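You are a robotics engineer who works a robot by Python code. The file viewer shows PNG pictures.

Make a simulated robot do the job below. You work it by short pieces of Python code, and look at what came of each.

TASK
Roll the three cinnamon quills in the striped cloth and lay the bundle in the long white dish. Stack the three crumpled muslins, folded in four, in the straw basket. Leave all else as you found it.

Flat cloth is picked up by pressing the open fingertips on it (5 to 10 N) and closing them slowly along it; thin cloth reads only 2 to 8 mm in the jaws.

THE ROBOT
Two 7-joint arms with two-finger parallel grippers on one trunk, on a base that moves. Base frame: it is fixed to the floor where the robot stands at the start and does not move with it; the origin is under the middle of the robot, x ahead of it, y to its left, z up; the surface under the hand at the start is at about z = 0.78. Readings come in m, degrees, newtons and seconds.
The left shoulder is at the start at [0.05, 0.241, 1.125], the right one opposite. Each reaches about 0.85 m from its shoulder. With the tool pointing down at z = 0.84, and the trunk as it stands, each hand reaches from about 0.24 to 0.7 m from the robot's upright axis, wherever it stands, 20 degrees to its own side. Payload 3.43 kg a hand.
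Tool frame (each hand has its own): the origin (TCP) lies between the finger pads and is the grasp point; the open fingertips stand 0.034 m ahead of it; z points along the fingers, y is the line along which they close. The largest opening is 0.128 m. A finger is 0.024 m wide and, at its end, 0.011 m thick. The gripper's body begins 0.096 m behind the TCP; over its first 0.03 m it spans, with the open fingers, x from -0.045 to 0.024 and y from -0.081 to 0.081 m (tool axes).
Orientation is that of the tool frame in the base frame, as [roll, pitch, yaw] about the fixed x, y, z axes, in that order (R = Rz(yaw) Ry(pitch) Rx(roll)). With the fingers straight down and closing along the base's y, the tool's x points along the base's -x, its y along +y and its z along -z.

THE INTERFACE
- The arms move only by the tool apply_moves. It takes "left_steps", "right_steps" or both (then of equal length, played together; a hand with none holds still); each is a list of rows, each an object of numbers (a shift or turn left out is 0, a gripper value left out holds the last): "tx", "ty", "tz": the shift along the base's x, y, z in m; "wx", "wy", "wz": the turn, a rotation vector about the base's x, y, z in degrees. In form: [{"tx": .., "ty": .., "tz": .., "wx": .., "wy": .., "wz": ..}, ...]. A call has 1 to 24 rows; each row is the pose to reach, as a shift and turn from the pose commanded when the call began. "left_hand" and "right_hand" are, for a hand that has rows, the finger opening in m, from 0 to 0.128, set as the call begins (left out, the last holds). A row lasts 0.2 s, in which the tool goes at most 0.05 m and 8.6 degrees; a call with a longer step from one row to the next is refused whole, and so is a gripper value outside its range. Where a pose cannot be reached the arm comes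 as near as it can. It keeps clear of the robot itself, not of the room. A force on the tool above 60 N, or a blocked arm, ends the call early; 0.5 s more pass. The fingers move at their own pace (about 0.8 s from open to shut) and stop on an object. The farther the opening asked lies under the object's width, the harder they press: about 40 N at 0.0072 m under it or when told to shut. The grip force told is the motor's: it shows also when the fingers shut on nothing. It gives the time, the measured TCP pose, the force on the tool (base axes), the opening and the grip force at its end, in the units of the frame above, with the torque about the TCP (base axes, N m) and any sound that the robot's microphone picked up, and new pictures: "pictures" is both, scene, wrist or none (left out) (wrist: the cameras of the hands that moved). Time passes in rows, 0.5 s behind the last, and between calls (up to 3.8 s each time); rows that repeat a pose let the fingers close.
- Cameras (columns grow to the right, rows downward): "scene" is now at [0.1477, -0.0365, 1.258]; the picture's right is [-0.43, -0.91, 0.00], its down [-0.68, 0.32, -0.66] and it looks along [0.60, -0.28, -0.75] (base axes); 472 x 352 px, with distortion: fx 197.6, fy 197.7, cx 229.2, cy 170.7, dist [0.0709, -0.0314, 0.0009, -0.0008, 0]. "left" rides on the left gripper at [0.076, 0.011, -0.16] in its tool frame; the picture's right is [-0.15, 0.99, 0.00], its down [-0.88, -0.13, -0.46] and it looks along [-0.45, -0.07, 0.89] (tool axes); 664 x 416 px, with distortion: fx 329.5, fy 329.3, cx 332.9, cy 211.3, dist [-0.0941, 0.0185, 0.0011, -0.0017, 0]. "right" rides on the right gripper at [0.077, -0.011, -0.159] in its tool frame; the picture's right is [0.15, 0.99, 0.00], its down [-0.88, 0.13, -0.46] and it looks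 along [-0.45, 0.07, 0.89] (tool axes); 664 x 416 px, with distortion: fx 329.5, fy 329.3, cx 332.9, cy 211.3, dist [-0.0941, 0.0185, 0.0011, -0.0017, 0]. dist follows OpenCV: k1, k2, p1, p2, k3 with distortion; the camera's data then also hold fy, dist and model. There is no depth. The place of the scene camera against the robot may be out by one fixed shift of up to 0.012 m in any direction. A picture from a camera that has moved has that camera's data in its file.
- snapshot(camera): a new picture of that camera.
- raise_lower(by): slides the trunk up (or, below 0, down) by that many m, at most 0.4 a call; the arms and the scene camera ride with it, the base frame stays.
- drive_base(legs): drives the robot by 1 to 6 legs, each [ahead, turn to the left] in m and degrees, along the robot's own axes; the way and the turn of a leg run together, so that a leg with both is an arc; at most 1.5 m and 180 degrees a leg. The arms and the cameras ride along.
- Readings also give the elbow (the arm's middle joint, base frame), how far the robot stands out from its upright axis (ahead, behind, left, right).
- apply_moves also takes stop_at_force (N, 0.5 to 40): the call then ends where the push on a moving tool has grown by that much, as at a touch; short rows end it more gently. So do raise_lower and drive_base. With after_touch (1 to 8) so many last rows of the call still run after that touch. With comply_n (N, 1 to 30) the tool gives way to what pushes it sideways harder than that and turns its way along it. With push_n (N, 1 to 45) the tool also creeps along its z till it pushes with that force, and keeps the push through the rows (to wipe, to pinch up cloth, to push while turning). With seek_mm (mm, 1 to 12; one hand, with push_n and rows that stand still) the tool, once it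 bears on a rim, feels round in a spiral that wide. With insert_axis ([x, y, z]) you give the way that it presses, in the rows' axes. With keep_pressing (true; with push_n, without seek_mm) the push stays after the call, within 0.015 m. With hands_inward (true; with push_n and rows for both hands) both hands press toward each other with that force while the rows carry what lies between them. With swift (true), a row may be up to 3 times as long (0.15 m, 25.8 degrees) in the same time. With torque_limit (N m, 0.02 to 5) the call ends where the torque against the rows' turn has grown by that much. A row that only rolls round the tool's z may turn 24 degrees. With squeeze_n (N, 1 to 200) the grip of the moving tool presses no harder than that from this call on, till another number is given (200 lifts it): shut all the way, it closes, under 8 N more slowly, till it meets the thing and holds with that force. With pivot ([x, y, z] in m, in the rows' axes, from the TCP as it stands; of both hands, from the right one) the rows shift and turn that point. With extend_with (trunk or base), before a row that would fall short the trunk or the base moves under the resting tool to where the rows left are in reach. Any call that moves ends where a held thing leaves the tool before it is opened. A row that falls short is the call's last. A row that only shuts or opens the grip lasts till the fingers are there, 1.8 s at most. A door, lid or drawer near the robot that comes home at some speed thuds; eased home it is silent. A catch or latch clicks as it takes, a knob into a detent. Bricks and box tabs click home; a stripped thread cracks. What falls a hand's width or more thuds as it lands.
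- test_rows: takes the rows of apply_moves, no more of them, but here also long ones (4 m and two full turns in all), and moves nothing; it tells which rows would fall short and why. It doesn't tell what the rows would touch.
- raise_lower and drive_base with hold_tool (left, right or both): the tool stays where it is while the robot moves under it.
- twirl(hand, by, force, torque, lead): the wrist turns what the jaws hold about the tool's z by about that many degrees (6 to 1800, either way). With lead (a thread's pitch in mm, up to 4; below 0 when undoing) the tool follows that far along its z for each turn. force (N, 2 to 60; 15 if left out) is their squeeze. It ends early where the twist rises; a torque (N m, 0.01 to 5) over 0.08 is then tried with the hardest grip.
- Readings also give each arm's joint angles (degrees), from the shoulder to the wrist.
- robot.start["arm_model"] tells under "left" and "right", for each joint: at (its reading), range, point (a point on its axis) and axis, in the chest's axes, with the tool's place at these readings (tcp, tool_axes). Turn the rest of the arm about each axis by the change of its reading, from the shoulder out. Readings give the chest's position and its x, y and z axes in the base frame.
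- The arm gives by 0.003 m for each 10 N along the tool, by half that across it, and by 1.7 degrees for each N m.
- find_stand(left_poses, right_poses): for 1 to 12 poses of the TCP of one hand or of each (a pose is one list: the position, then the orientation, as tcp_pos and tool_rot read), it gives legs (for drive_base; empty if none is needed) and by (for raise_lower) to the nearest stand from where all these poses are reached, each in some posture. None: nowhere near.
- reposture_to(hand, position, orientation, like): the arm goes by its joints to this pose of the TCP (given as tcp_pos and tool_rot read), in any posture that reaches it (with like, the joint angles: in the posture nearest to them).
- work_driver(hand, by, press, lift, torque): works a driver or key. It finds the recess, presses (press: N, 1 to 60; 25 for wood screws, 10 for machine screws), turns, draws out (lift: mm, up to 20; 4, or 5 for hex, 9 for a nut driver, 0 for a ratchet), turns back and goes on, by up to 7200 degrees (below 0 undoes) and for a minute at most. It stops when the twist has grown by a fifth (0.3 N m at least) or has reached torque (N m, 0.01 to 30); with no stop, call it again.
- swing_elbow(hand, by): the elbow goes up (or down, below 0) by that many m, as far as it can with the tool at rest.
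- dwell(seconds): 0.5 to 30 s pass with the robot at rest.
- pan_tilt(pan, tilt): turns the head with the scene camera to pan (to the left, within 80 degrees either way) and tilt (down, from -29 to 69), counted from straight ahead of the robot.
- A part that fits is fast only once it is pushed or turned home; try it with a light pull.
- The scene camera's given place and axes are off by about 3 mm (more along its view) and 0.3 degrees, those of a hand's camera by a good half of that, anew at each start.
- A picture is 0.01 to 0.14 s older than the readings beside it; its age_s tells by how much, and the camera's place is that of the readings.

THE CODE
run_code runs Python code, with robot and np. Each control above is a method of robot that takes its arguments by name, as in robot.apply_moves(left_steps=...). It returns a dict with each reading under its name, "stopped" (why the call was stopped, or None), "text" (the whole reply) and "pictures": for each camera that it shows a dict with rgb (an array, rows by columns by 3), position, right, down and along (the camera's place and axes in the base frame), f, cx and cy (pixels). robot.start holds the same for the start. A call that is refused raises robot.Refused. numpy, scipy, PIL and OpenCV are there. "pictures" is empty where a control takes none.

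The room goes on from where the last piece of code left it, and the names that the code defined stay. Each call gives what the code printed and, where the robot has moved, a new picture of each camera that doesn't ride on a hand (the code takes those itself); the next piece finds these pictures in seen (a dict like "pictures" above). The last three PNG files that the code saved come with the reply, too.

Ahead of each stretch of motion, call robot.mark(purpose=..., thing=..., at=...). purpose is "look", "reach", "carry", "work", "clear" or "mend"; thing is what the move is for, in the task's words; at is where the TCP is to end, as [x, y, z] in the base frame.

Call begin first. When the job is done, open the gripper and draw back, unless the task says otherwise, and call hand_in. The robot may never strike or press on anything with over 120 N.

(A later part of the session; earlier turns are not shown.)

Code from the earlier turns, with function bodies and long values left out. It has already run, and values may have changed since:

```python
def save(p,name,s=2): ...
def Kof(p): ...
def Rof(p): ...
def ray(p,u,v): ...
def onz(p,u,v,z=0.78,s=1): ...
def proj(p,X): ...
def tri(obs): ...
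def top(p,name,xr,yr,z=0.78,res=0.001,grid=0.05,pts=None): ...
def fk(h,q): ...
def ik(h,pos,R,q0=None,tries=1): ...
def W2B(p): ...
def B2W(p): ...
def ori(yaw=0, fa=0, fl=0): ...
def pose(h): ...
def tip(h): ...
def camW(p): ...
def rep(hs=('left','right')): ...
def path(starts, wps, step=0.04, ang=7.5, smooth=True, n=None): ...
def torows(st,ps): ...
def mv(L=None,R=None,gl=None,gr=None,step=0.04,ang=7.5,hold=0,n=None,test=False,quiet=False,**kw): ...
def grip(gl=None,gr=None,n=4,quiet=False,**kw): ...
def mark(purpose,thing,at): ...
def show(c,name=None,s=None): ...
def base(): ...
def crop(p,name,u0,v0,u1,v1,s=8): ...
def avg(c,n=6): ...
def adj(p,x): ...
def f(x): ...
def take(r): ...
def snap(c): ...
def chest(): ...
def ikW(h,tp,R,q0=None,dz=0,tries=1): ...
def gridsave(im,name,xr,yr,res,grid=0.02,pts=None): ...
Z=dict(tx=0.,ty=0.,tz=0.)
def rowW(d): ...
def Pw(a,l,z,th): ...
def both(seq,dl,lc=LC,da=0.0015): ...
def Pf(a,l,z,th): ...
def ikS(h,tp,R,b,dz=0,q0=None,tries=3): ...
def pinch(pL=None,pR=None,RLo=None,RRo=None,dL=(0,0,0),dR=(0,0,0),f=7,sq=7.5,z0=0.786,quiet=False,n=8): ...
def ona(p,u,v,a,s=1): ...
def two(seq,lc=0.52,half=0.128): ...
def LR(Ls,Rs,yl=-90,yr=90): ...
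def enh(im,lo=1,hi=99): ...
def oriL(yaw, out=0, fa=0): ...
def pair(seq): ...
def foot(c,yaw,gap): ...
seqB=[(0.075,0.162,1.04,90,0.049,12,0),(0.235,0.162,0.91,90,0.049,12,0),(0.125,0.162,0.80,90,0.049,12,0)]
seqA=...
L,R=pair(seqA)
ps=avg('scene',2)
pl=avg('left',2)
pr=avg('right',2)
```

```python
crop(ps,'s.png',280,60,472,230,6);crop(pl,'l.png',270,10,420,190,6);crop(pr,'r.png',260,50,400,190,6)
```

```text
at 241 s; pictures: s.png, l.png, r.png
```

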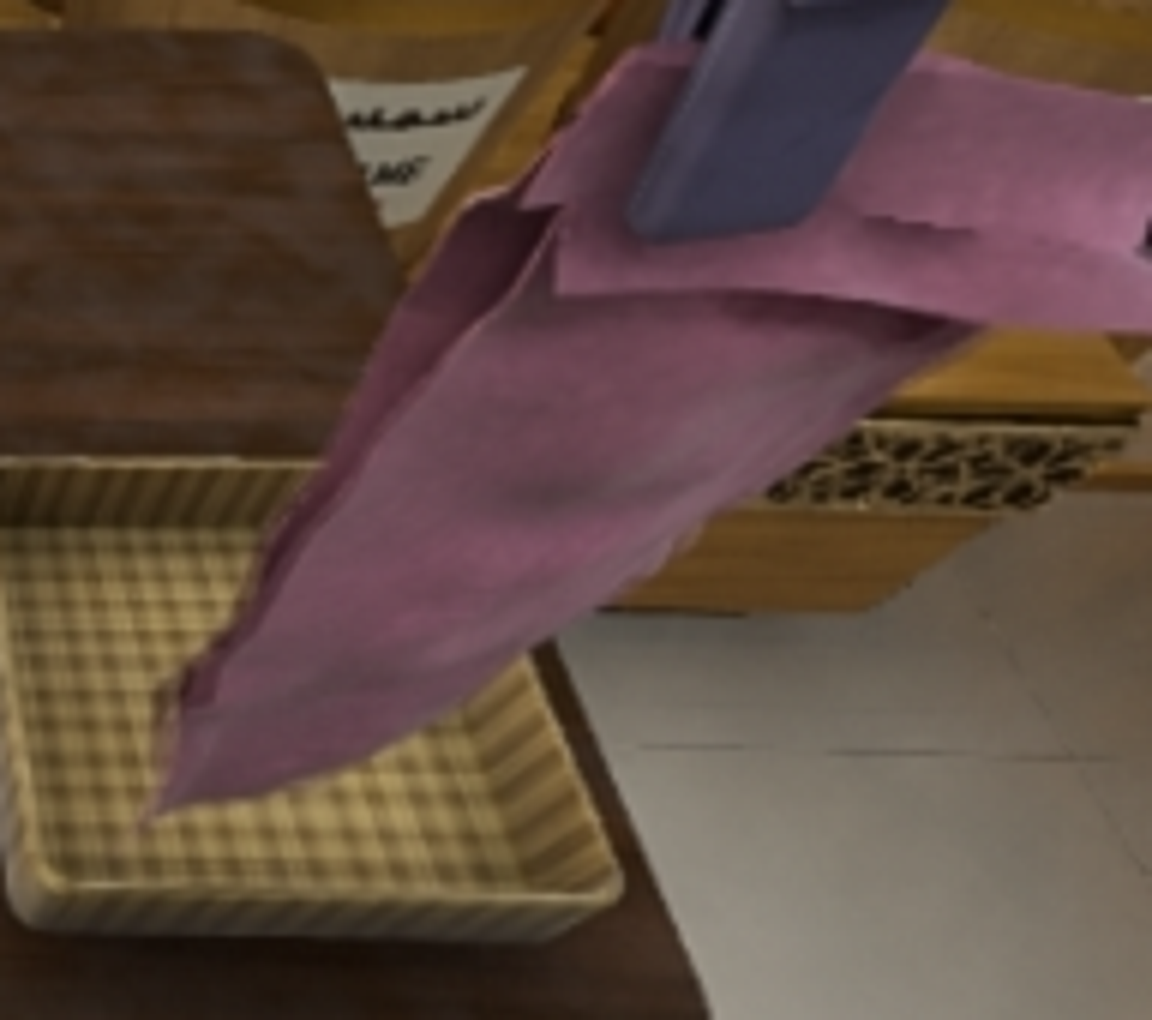

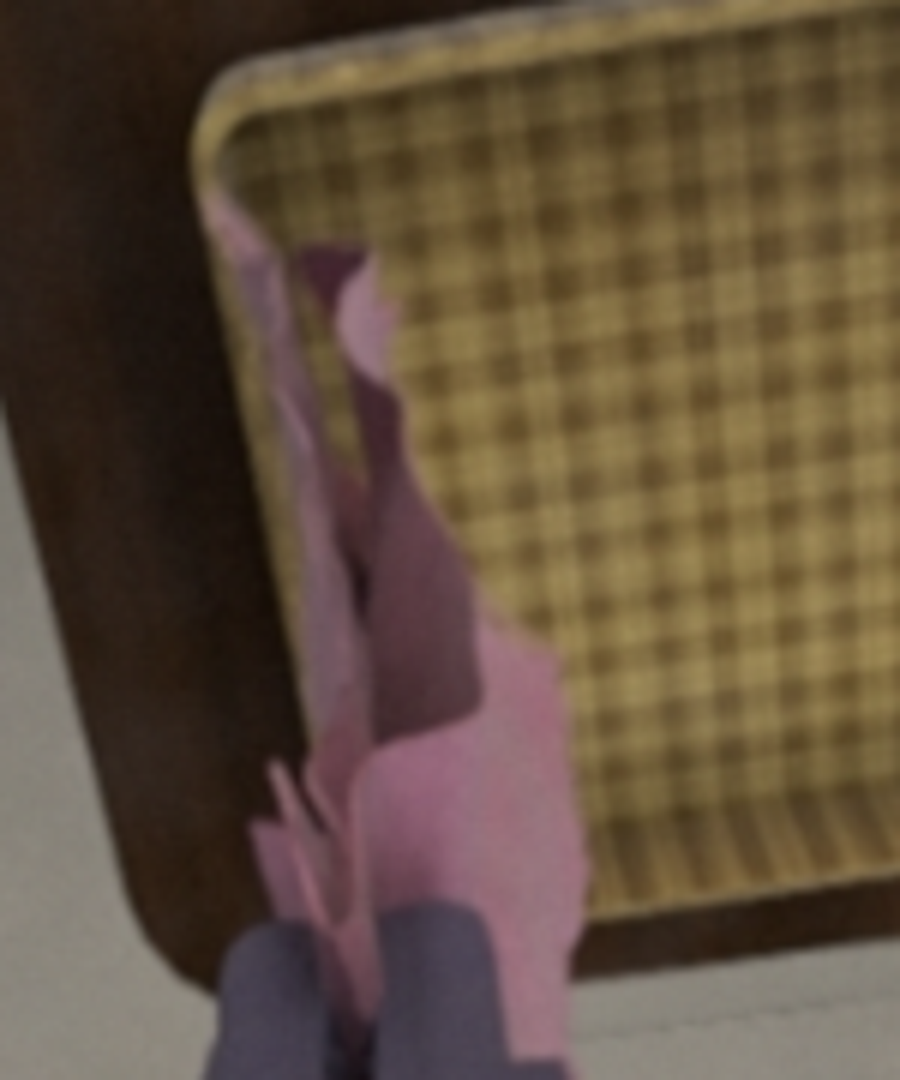

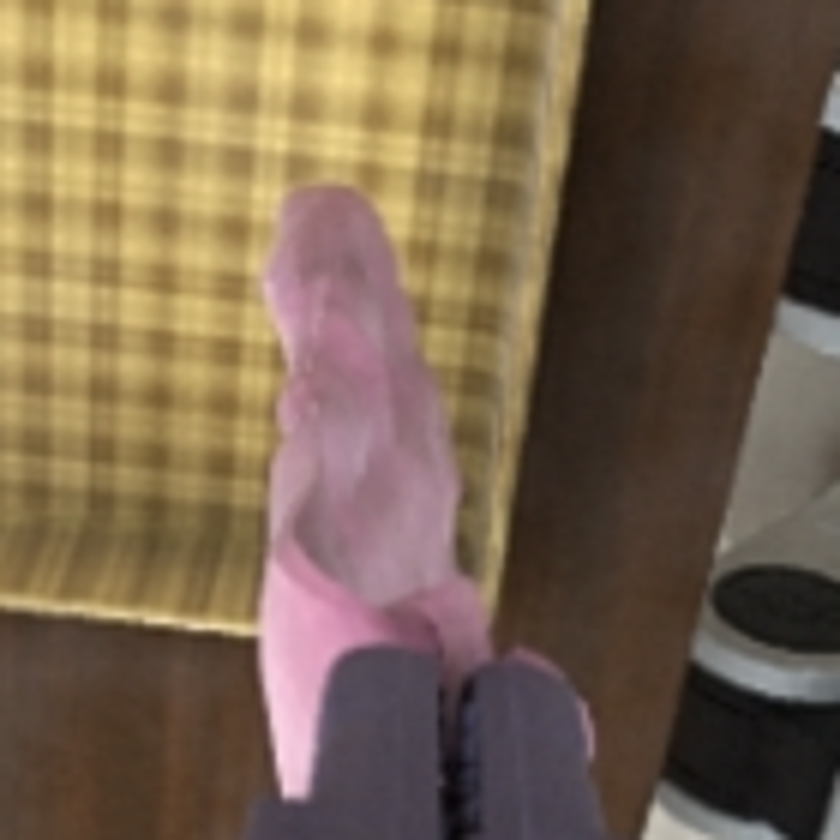

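```python
def cp(u0,v0,s,u,v): return ((u+.5)/s-.5+u0,(v+.5)/s-.5+v0)
Dp=tri([(ps,*cp(280,60,6,142,830),1),(pl,*cp(270,10,6,207,190),1)]);print('D',Dp)
Cp=tri([(ps,*cp(280,60,6,450,712),1),(pr,*cp(260,50,6,325,187),1)]);print('C?',Cp)
for u,v in [(385,755),(450,712),(520,655)]:
    print(tri([(ps,*cp(280,60,6,u,v),1),(pr,*cp(260,50,6,325,187),1)]))
# basket floor check
top(pl,'t.png',(0.02,0.30),(0.02,0.30),z=0.785,res=0.0004,grid=0.02)
top(pr,'t2.png',(0.02,0.30),(0.02,0.30),z=0.83,res=0.0004,grid=0.02)
```

```text
D (array([0.06105873, 0.24978993, 0.88428434]), [np.float64(0.006817613002991155), np.float64(0.006817613002991097)])
C? (array([0.11132842, 0.12705965, 0.87543877]), [np.float64(0.00023847931810193882), np.float64(0.00023847931810196541)])
(array([0.11103528, 0.13567078, 0.84600043]), [np.float64(0.0013818919204539929), np.float64(0.0013818919204539664)])
(array([0.11132842, 0.12705965, 0.87543877]), [np.float64(0.00023847931810193882), np.float64(0.00023847931810196541)])
(array([0.11277535, 0.1188864 , 0.90595904]), [np.float64(0.003259601519338487), np.float64(0.0032596015193384824)])
at 241 s; pictures: t.png, t2.png
```

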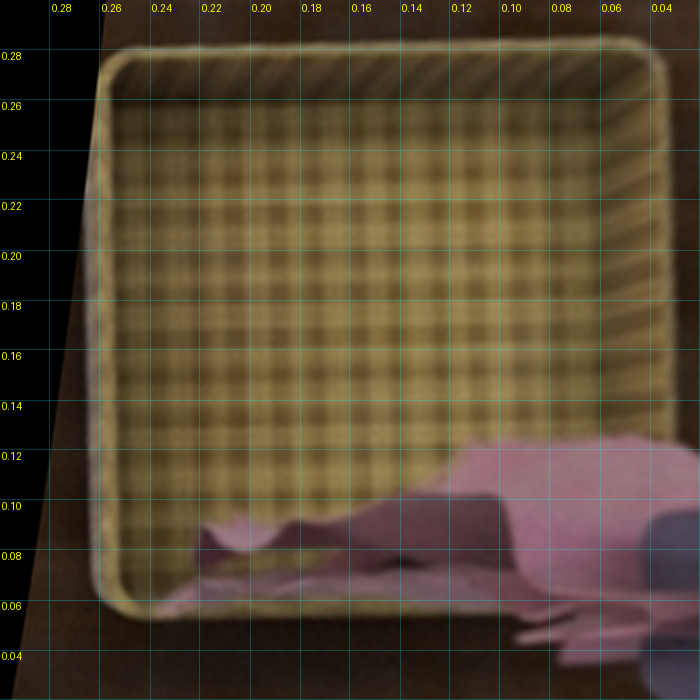

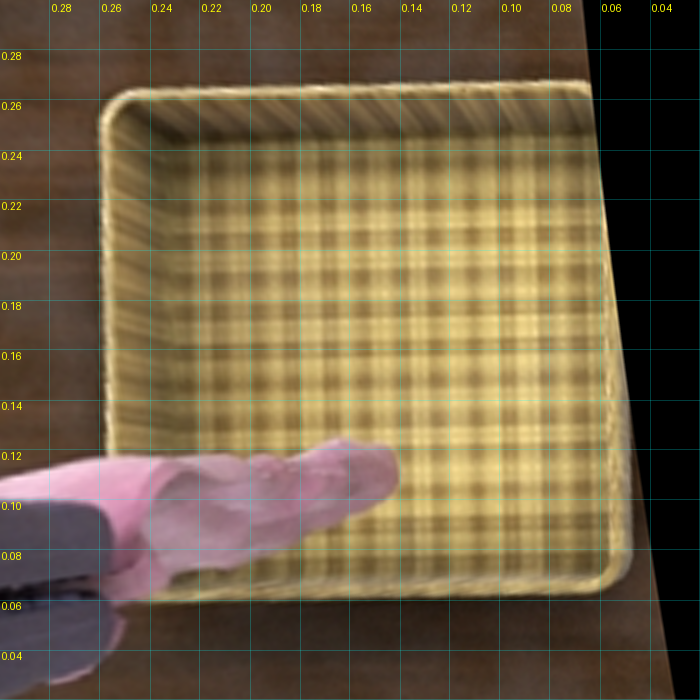

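```python
def pair2(seq):
    # (a,l,z,psi,half,out,fa,dzL)
    L,R=pair([s[:7] for s in seq])
    L=[(p+[0,0,s[7]/2],r) for (p,r),s in zip(L,seq)];R=[(p-[0,0,s[7]/2],r) for (p,r),s in zip(R,seq)]
    return L,R
seq=[(0.035,0.152,1.095,80,0.049,12,0,-0.008),(0.03,0.152,1.06,80,0.049,12,0,-0.008),(0.09,0.152,1.02,85,0.049,12,0,-0.008),(0.15,0.152,0.975,90,0.049,12,0,-0.008),(0.20,0.152,0.94,90,0.049,12,0,-0.008)]
L,R=pair2(seq);t=mv(L=L,R=R,test=True,step=0.02)
if 'every row' in t['text']:
    mark('work','pink muslin: lay the first half in the basket',[0.20,0.152,0.94])
    mv(L=L,R=R,step=0.018)
    ps=avg('scene',2);crop(ps,'s.png',250,90,430,240,6);pl=avg('left',2);save(pl,'l.png',2);pr=avg('right',2);save(pr,'r.png',2)
```

```text
17 rows every row is in reach
t 244.8 stopped: None
left tcp [0.2001 0.2079 0.9693] tip [0.2002 0.2007 0.9361] z [ 0.   -0.21 -0.98] y [1. 0. 0.] F [-1.2 -0.4  0.7] gap 0.0029 gf 20.5 q [100.0, -12.4, -88.5, 62.5, 102.2, -82.1, -16.5]
right tcp [0.1998 0.0952 0.9771] tip [0.1998 0.1024 0.9439] z [ 0.    0.21 -0.98] y [-1.  0.  0.] F [-2.2  2.6  0. ] gap 0.0021 gf 15.5 q [113.3, 65.1, -103.6, 104.7, 110.5, -86.9, -49.0]
  > left joints allow a turn about the tool's z of: [150.0, -190.0]
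  > right joints allow a turn about the tool's z of: [220.0, -120.0]
at 245 s; pictures: scene, s.png, l.png, r.png
```

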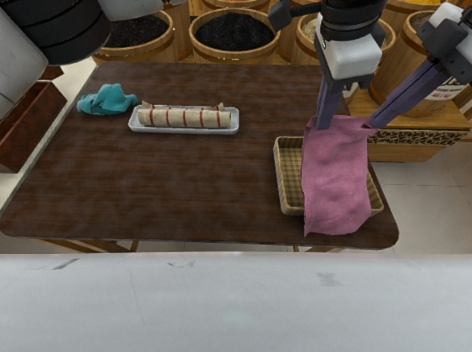

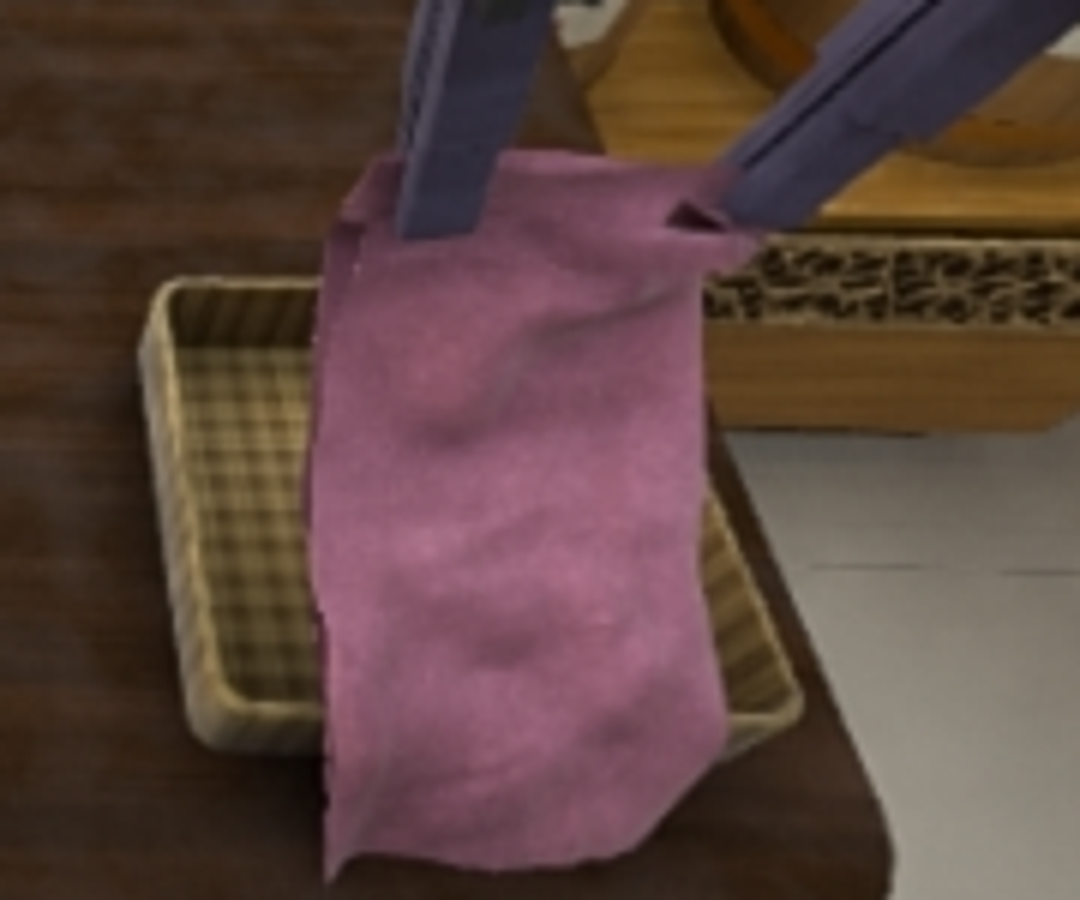

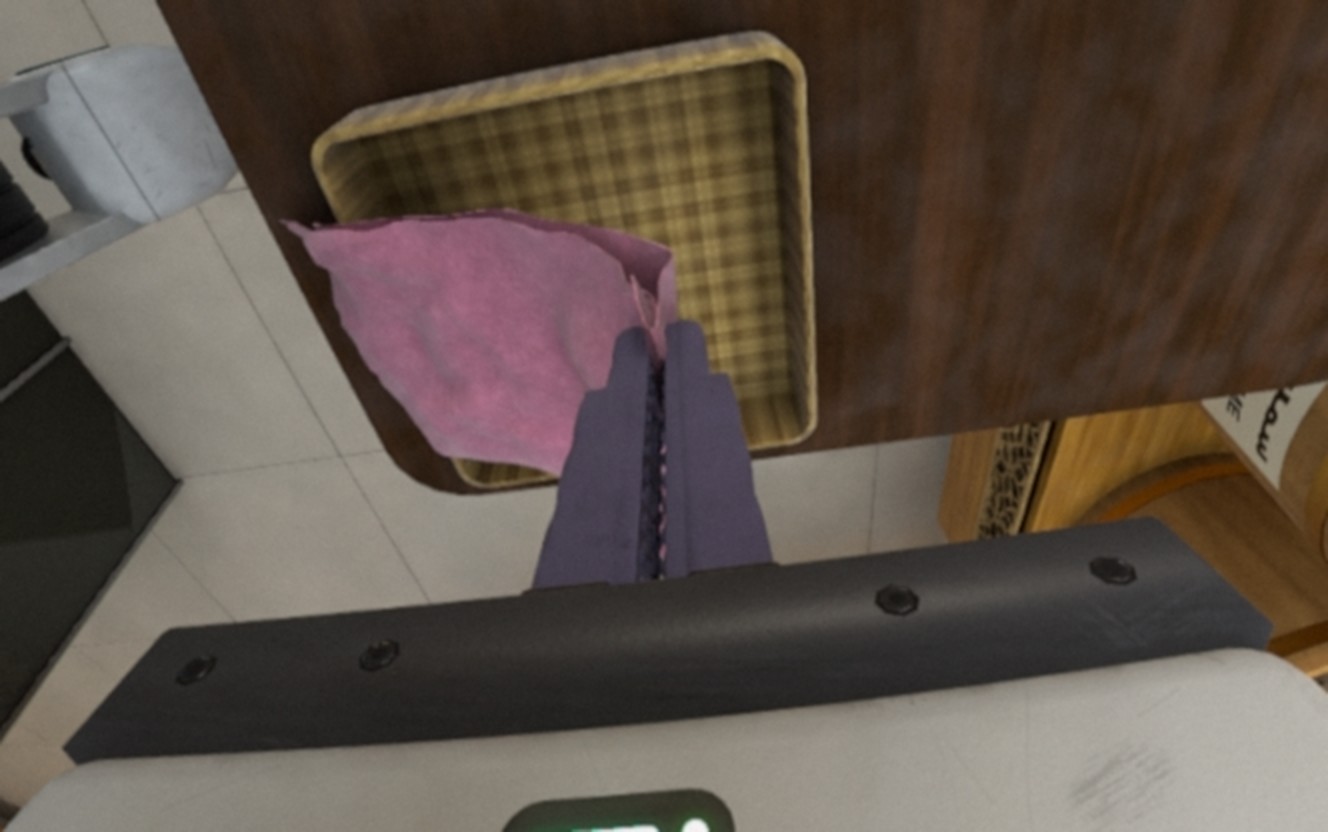

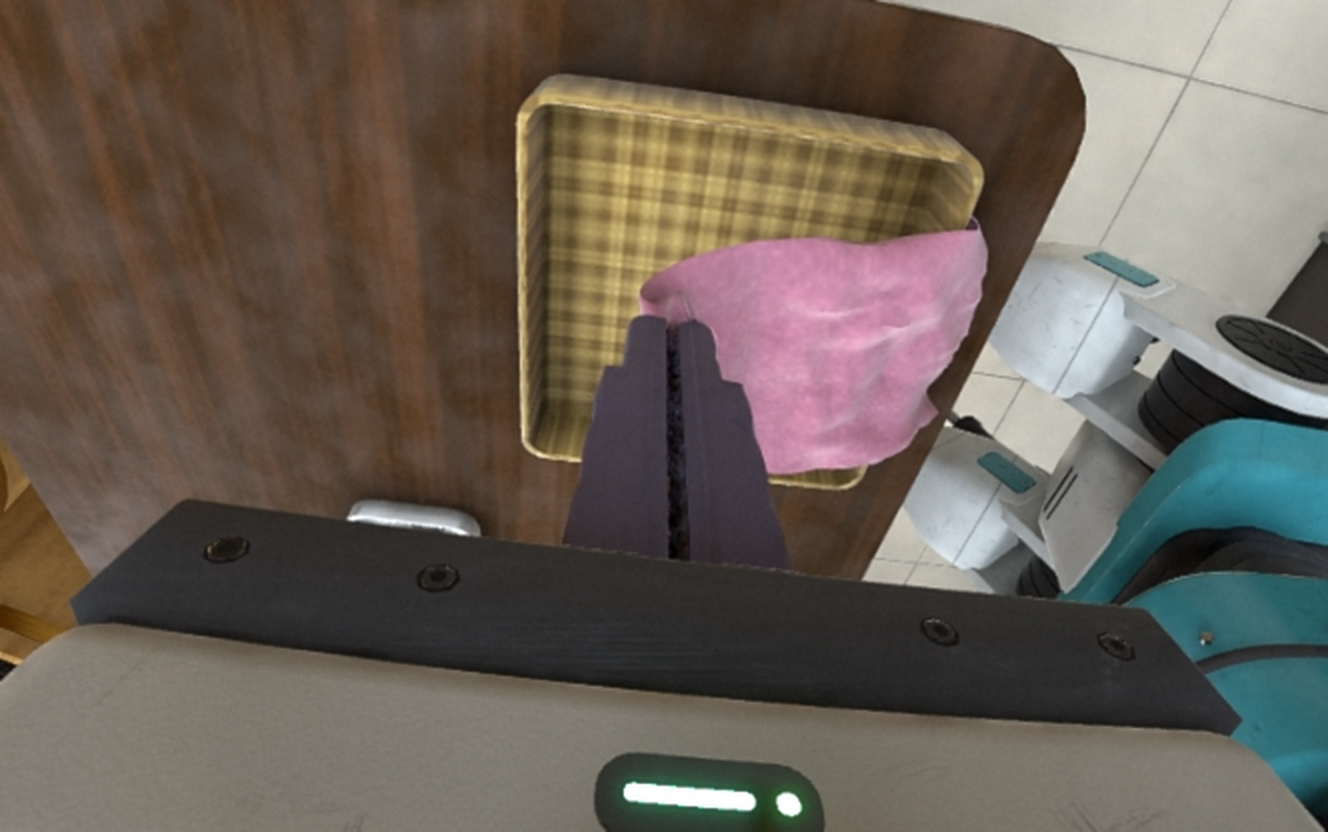

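```python
seq=[(0.25,0.153,0.93,88,0.049,12,0,-0.006)]
L,R=pair2(seq);mv(L=L,R=R,step=0.012)
ps=avg('scene',2);crop(ps,'s.png',250,80,430,240,6);pl=avg('left',2);save(pl,'l.png',2);pr=avg('right',2);save(pr,'r.png',2)
```

```text
t 246.7 stopped: None
left tcp [0.2446 0.2091 0.9616] tip [0.2442 0.202  0.9283] z [-0.01 -0.21 -0.98] y [ 1.   -0.03 -0.  ] F [2.  0.2 0.2] gap 0.0029 gf 21.1 q [98.0, -17.5, -88.0, 46.0, 101.9, -84.6, -29.8]
right tcp [0.2483 0.0973 0.9665] tip [0.2483 0.1044 0.9332] z [ 0.    0.21 -0.98] y [-1.    0.03  0.01] F [-1.8  0.7 -1. ] gap 0.0021 gf 16.0 q [111.0, 57.6, -105.4, 93.2, 110.9, -84.8, -52.4]
  > left hand out of reach, approached as far as the arm can: row 6 (row 6: the arm would meet the robot's body; short by 0.008 m and 0.0 degrees)
  > left joints allow a turn about the tool's z of: [140.0, -60.0]
  > right joints allow a turn about the tool's z of: [230.0, -120.0]
at 247 s; pictures: scene, s.png, l.png, r.png
```

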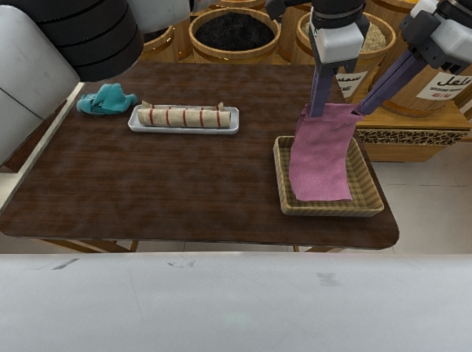

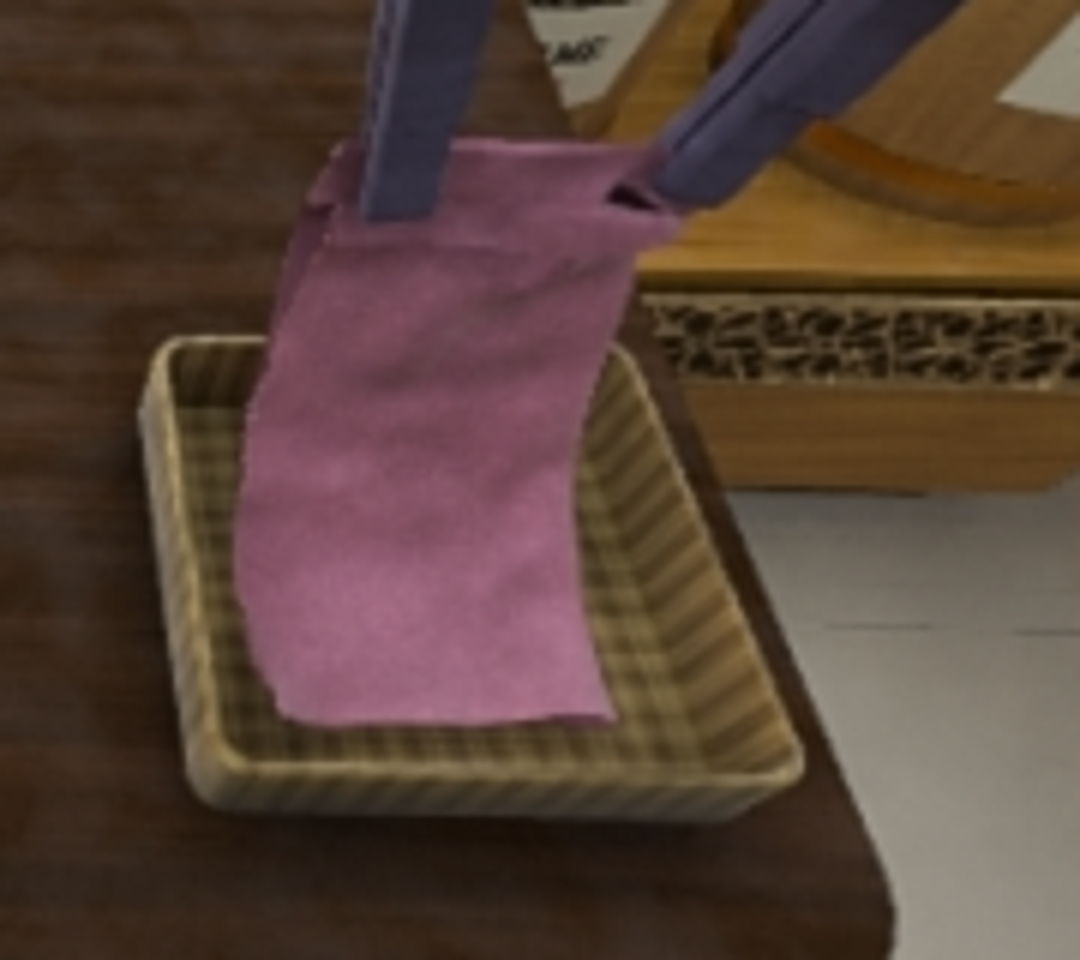

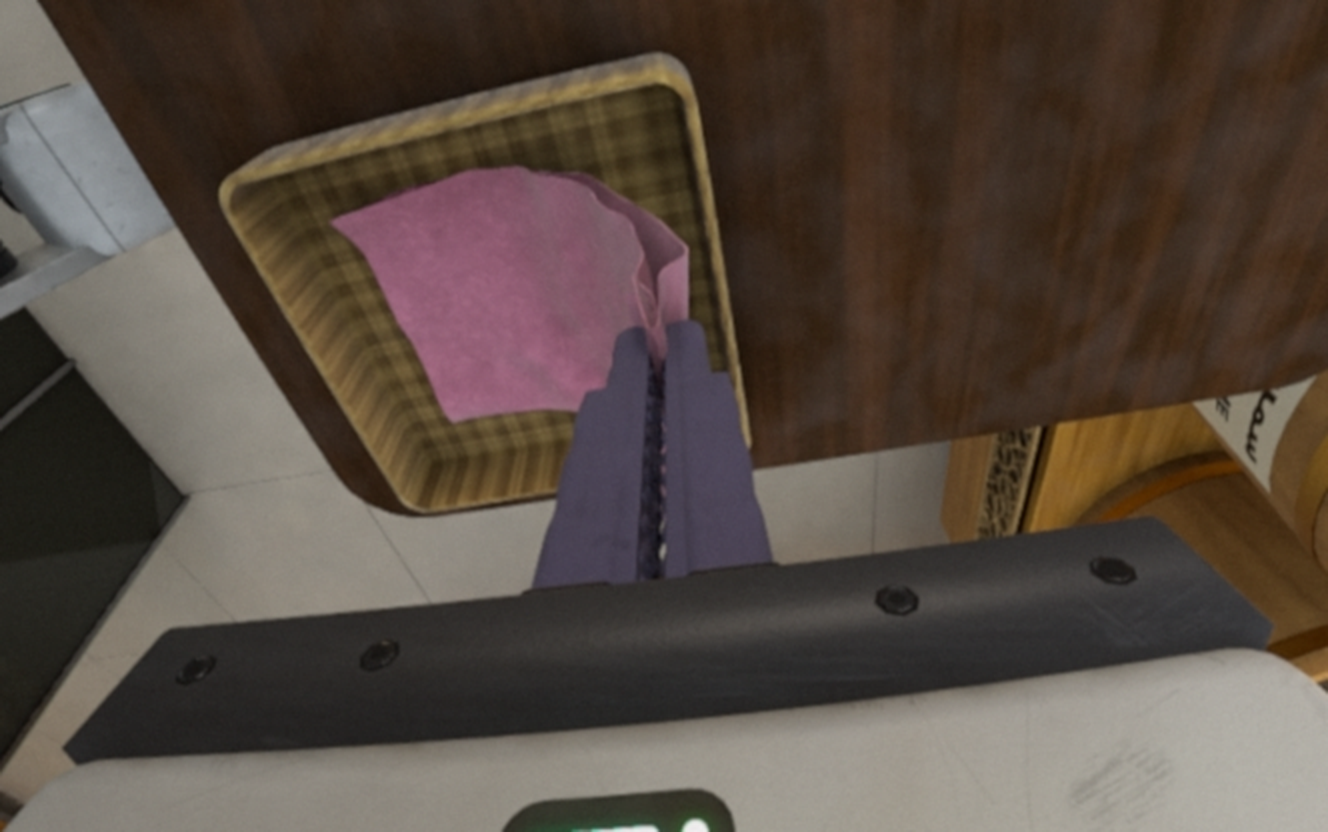

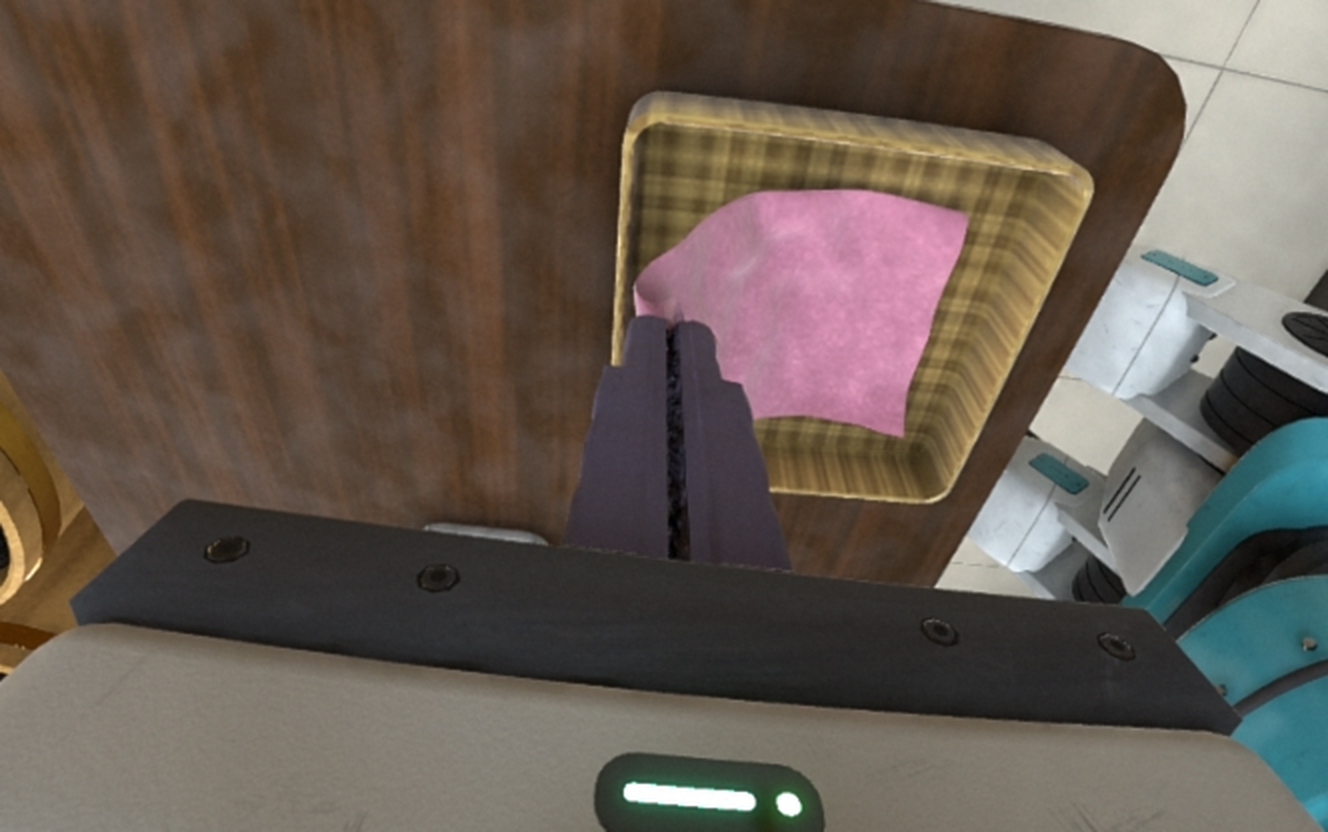

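```python
print('D',tri([(pl,332,222,2),(pr,903,436,2)]))
print('C',tri([(pl,452,421,2),(pr,968,213,2)]))
for z in(0.787,):
    print([onz(pl,u,v,z,2).round(3) for u,v in[(332,222),(420,188),(470,170),(520,167),(400,320),(452,421)]])
    print([onz(pr,u,v,z,2).round(3) for u,v in[(968,213),(860,190),(760,192),(935,330),(903,436)]])
top(pl,'t.png',(0.02,0.30),(0.02,0.30),z=0.787,res=0.0004,grid=0.02)
```

```text
D (array([0.09054397, 0.22732876, 0.7998489 ]), [np.float64(0.0013160416908059272), np.float64(0.001316041690805872)])
C (array([0.09762439, 0.09163207, 0.78754124]), [np.float64(0.0026476979172639714), np.float64(0.0026476979172640057)])
[array([0.082, 0.223, 0.787]), array([0.132, 0.23 , 0.787]), array([0.159, 0.234, 0.787]), array([0.182, 0.23 , 0.787]), array([0.092, 0.163, 0.787]), array([0.094, 0.09 , 0.787])]
[array([0.1  , 0.091, 0.787]), array([0.158, 0.088, 0.787]), array([0.206, 0.096, 0.787]), array([0.093, 0.159, 0.787]), array([0.085, 0.237, 0.787])]
at 247 s; pictures: t.png
```

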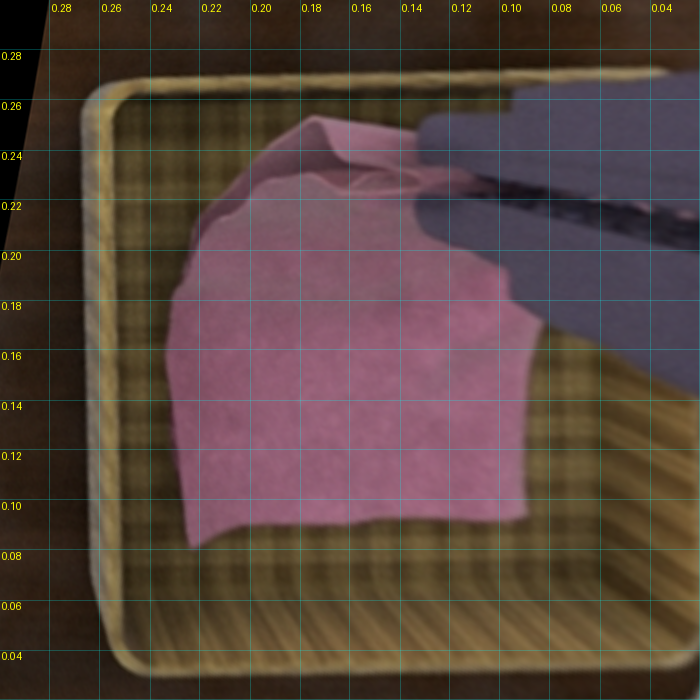

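```python
seq=[(0.234,0.156,0.915,90,0.049,12,0,-0.006),(0.20,0.157,0.876,89,0.049,12,0,-0.005),(0.165,0.158,0.838,88,0.049,12,0,-0.003),(0.140,0.158,0.812,86,0.049,12,0,0)]
L,R=pair2(seq);t=mv(L=L,R=R,test=True,step=0.015)
if 'every row' in t['text']:
    mark('work','pink muslin: second fold in the basket',[0.14,0.158,0.812])
    mv(L=L,R=R,step=0.015)
    ps=avg('scene',2);crop(ps,'s.png',250,100,410,230,7);pl=avg('left',2);save(pl,'l.png',2);pr=avg('right',2);save(pr,'r.png',2)
```

```text
13 rows every row is in reach
t 249.7 stopped: None
left tcp [0.1437 0.2144 0.8453] tip [0.1434 0.2075 0.812 ] z [-0.01 -0.2  -0.98] y [ 1.   -0.07  0.01] F [-1.4 -0.3  0.9] gap 0.0029 gf 20.5 q [88.8, -9.1, -98.7, 78.4, 92.1, -69.7, -8.7]
right tcp [0.1362 0.1024 0.8453] tip [0.1369 0.1094 0.812 ] z [ 0.02  0.21 -0.98] y [-1.    0.07 -0.01] F [-0.5  0.9  0.4] gap 0.0021 gf 15.6 q [99.6, 74.2, -111.7, 121.9, 92.9, -68.3, -38.8]
  > left joints allow a turn about the tool's z of: [160.0, -180.0]
  > right joints allow a turn about the tool's z of: [210.0, -130.0]
at 250 s; pictures: scene, s.png, l.png, r.png
```

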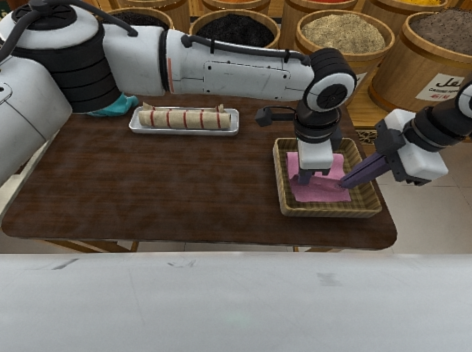

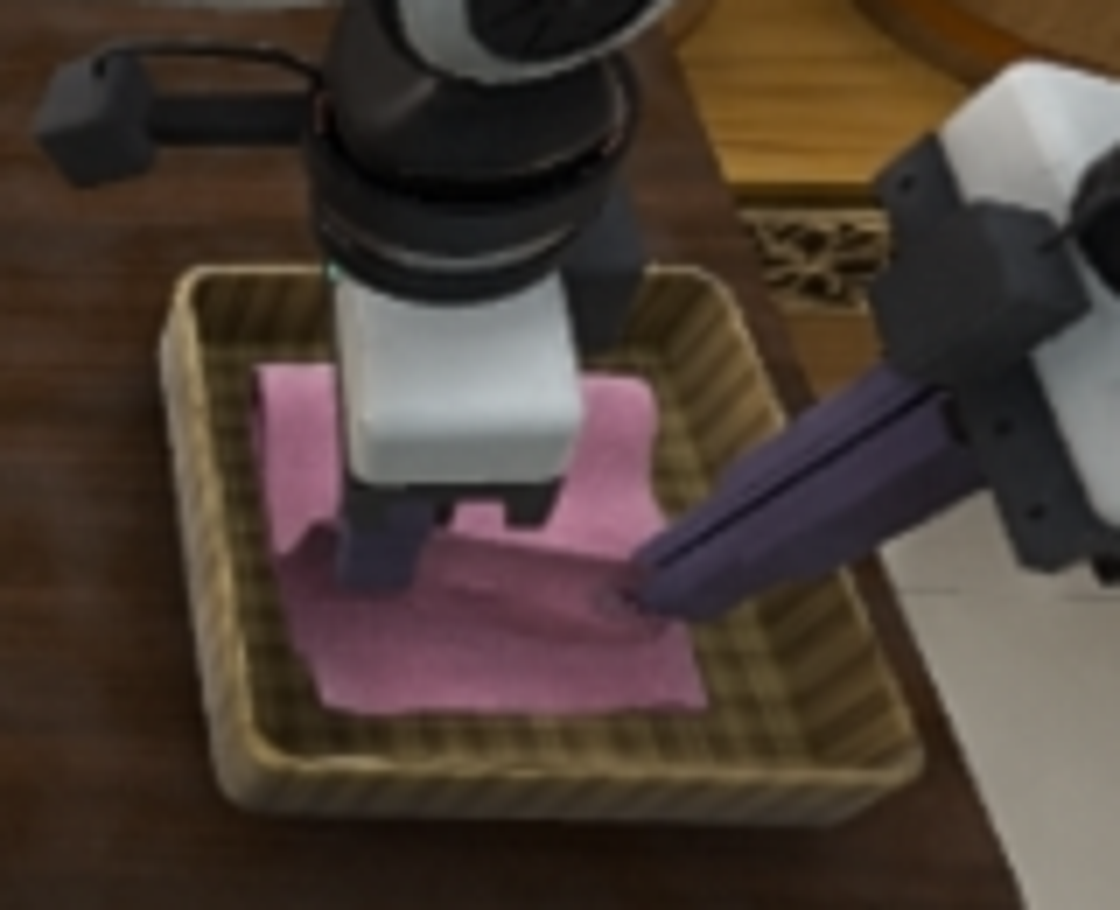

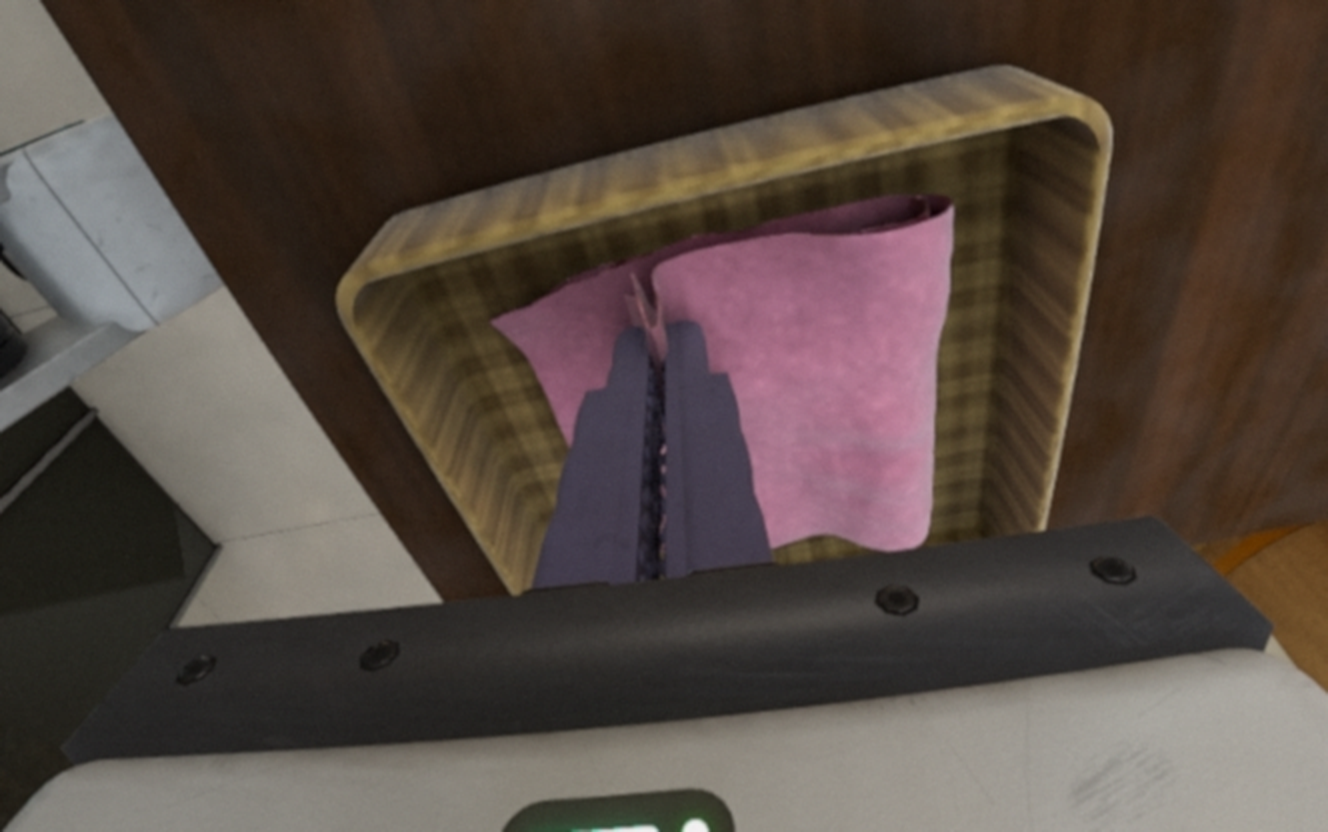

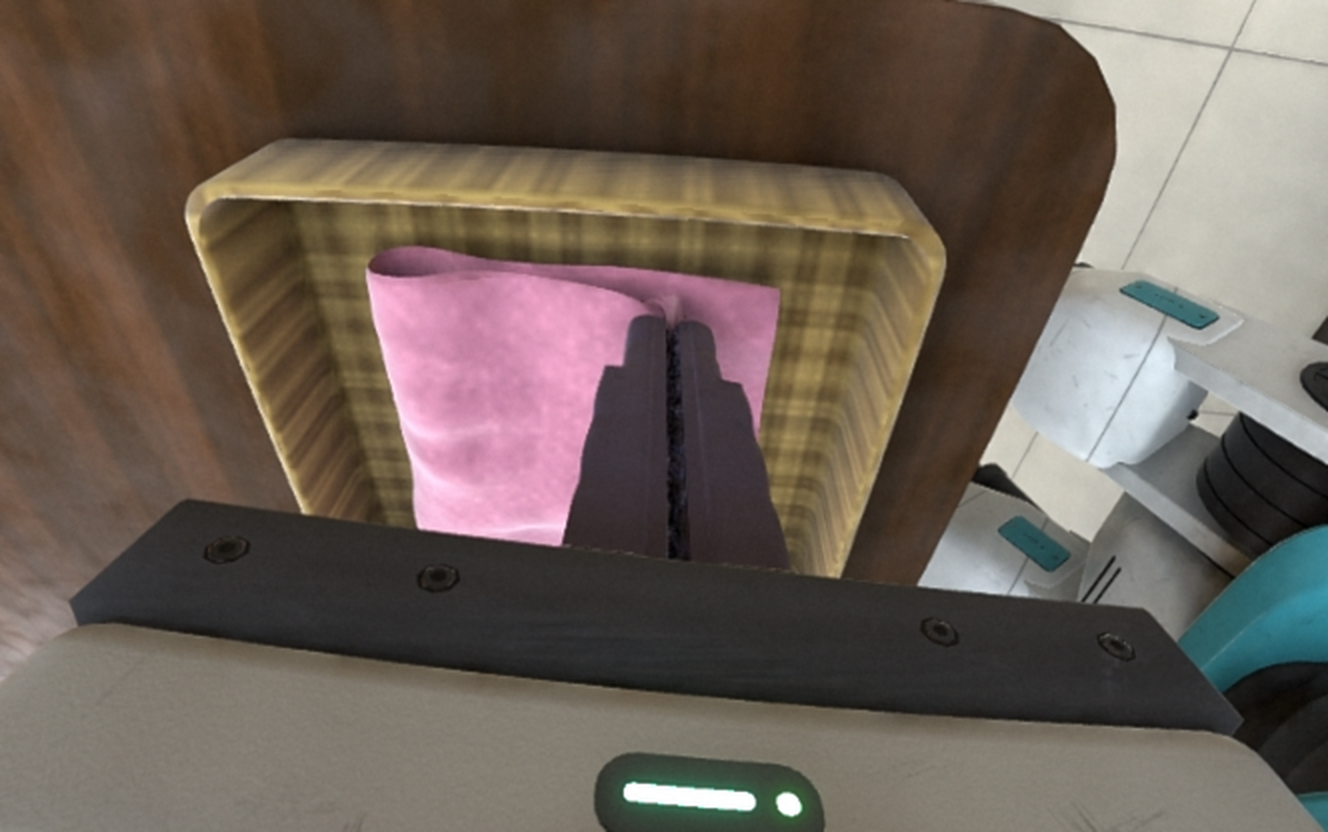

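```python
print(onz(pl,952,205,0.797,2),onz(pl,930,530,0.797,2),onz(pr,368,272,0.797,2),onz(pl,490,321,0.797,2),onz(pr,780,290,0.788,2))
seq=[(0.1335,0.158,0.797,87,0.049,12,0,0)]
L,R=pair2(seq);mv(L=L,R=R,step=0.012,quiet=True)
take(robot.apply_moves(push_n=3,keep_pressing=True,left_steps=[Z]*4,right_steps=[Z]*4));rep()
```

```text
[0.2373656  0.23306735 0.797     ] [0.23581599 0.08355336 0.797     ] [0.23346994 0.09284976 0.797     ] [0.08813282 0.22634417 0.797     ] [0.10057151 0.09215764 0.788     ]
t 251.7 stopped: None
left tcp [0.1368 0.213  0.8271] tip [0.1362 0.206  0.7938] z [-0.02 -0.21 -0.98] y [ 1.   -0.05 -0.01] F [-0.7  0.3  0.7] gap 0.0029 gf 20.5 q [86.9, -9.4, -100.0, 78.6, 90.6, -68.3, -7.0]
right tcp [0.1301 0.1017 0.8296] tip [0.1305 0.1087 0.7963] z [ 0.01  0.21 -0.98] y [-1.    0.06  0.  ] F [ 0.3 -0.1  2.2] gap 0.0021 gf 16.2 q [97.5, 74.3, -112.6, 122.0, 91.3, -66.6, -39.2]
  > left joints allow a turn about the tool's z of: [160.0, -180.0]
  > right joints allow a turn about the tool's z of: [210.0, -130.0]
at 252 s; pictures: scene
```

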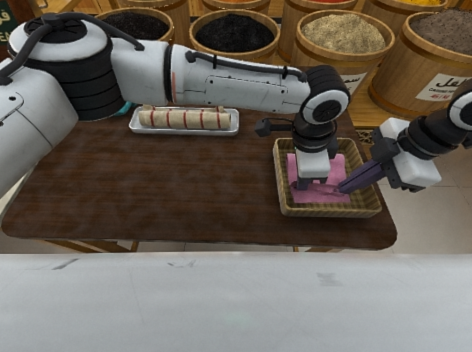

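```python
take(robot.apply_moves(push_n=4,keep_pressing=True,left_steps=[Z]*3,right_steps=[Z]*3));rep()
```

```text
t 254.1 stopped: None
left tcp [0.1368 0.2124 0.8229] tip [0.1363 0.2054 0.7896] z [-0.01 -0.21 -0.98] y [ 1.   -0.05 -0.  ] F [1.1 0.7 3.9] gap 0.0029 gf 21.1 q [86.4, -9.6, -100.3, 78.2, 90.2, -68.1, -7.1]
right tcp [0.1301 0.1019 0.8288] tip [0.1305 0.1089 0.7955] z [ 0.01  0.21 -0.98] y [-1.    0.06 -0.  ] F [ 0.7 -0.7  2.9] gap 0.0021 gf 15.6 q [97.4, 74.2, -112.6, 121.9, 91.1, -66.4, -39.2]
  > left joints allow a turn about the tool's z of: [160.0, -180.0]
  > right joints allow a turn about the tool's z of: [210.0, -130.0]
at 254 s; pictures: scene
```

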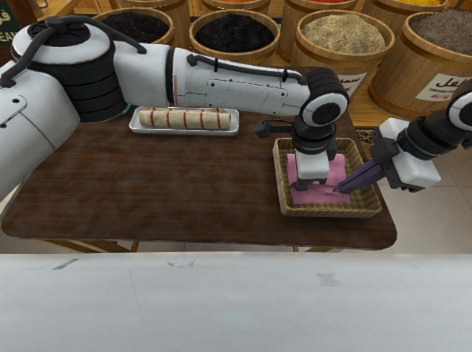

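```python
fr=[0.0,0.3,0.65,0.9,1,1]
take(robot.apply_moves(push_n=3,left_steps=[rowW(np.array([-0.018*k,0,0])) for k in fr],right_steps=[rowW(np.array([-0.016*k,0,0])) for k in fr],left_hand=0.04,right_hand=0.036));rep()
mark('clear','pink muslin',tip('left')+[0,0.004,0.04])
tl,tr=tip('left'),tip('right')
mv(L=[(tl+[0,0.003,0.04],pose('left')[1])],R=[(tr+[0,-0.003,0.035],pose('right')[1])],step=0.02)
ps=avg('scene',2);crop(ps,'s.png',250,100,410,230,7);pl=avg('left',2);save(pl,'l.png',2);pr=avg('right',2);save(pr,'r.png',2)
```

```text
t 256.1 stopped: None
left tcp [0.1195 0.2123 0.8228] tip [0.1191 0.2053 0.7895] z [-0.01 -0.21 -0.98] y [ 1.   -0.05 -0.  ] F [1.8 2.5 1.9] gap 0.04 gf 0.3 q [86.7, -9.3, -100.6, 82.2, 88.7, -67.7, -3.1]
right tcp [0.1139 0.1027 0.8241] tip [0.1143 0.1097 0.7908] z [ 0.01  0.21 -0.98] y [-1.    0.06 -0.  ] F [-0.2 -0.2  0.3] gap 0.0362 gf 0.1 q [96.5, 76.4, -112.9, 125.2, 89.0, -66.0, -37.6]
  > left joints allow a turn about the tool's z of: [160.0, -180.0]
  > right joints allow a turn about the tool's z of: [210.0, -130.0]
t 257.2 stopped: None
left tcp [0.1179 0.2154 0.8613] tip [0.1174 0.2084 0.828 ] z [-0.01 -0.21 -0.98] y [ 1.   -0.05 -0.  ] F [ 0.5  2.3 -0.8] gap 0.0399 gf 0.1 q [89.9, -8.1, -96.7, 84.4, 91.3, -71.4, -2.6]
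right tcp [0.1142 0.0999 0.8587] tip [0.1147 0.1069 0.8254] z [ 0.01  0.21 -0.98] y [-1.    0.06 -0.  ] F [-0.4  0.2 -2. ] gap 0.0362 gf 0.1 q [99.9, 78.1, -109.3, 126.4, 93.4, -71.6, -38.3]
  > left joints allow a turn about the tool's z of: [170.0, -170.0]
  > right joints allow a turn about the tool's z of: [210.0, -130.0]
at 257 s; pictures: scene, s.png, l.png, r.png
```

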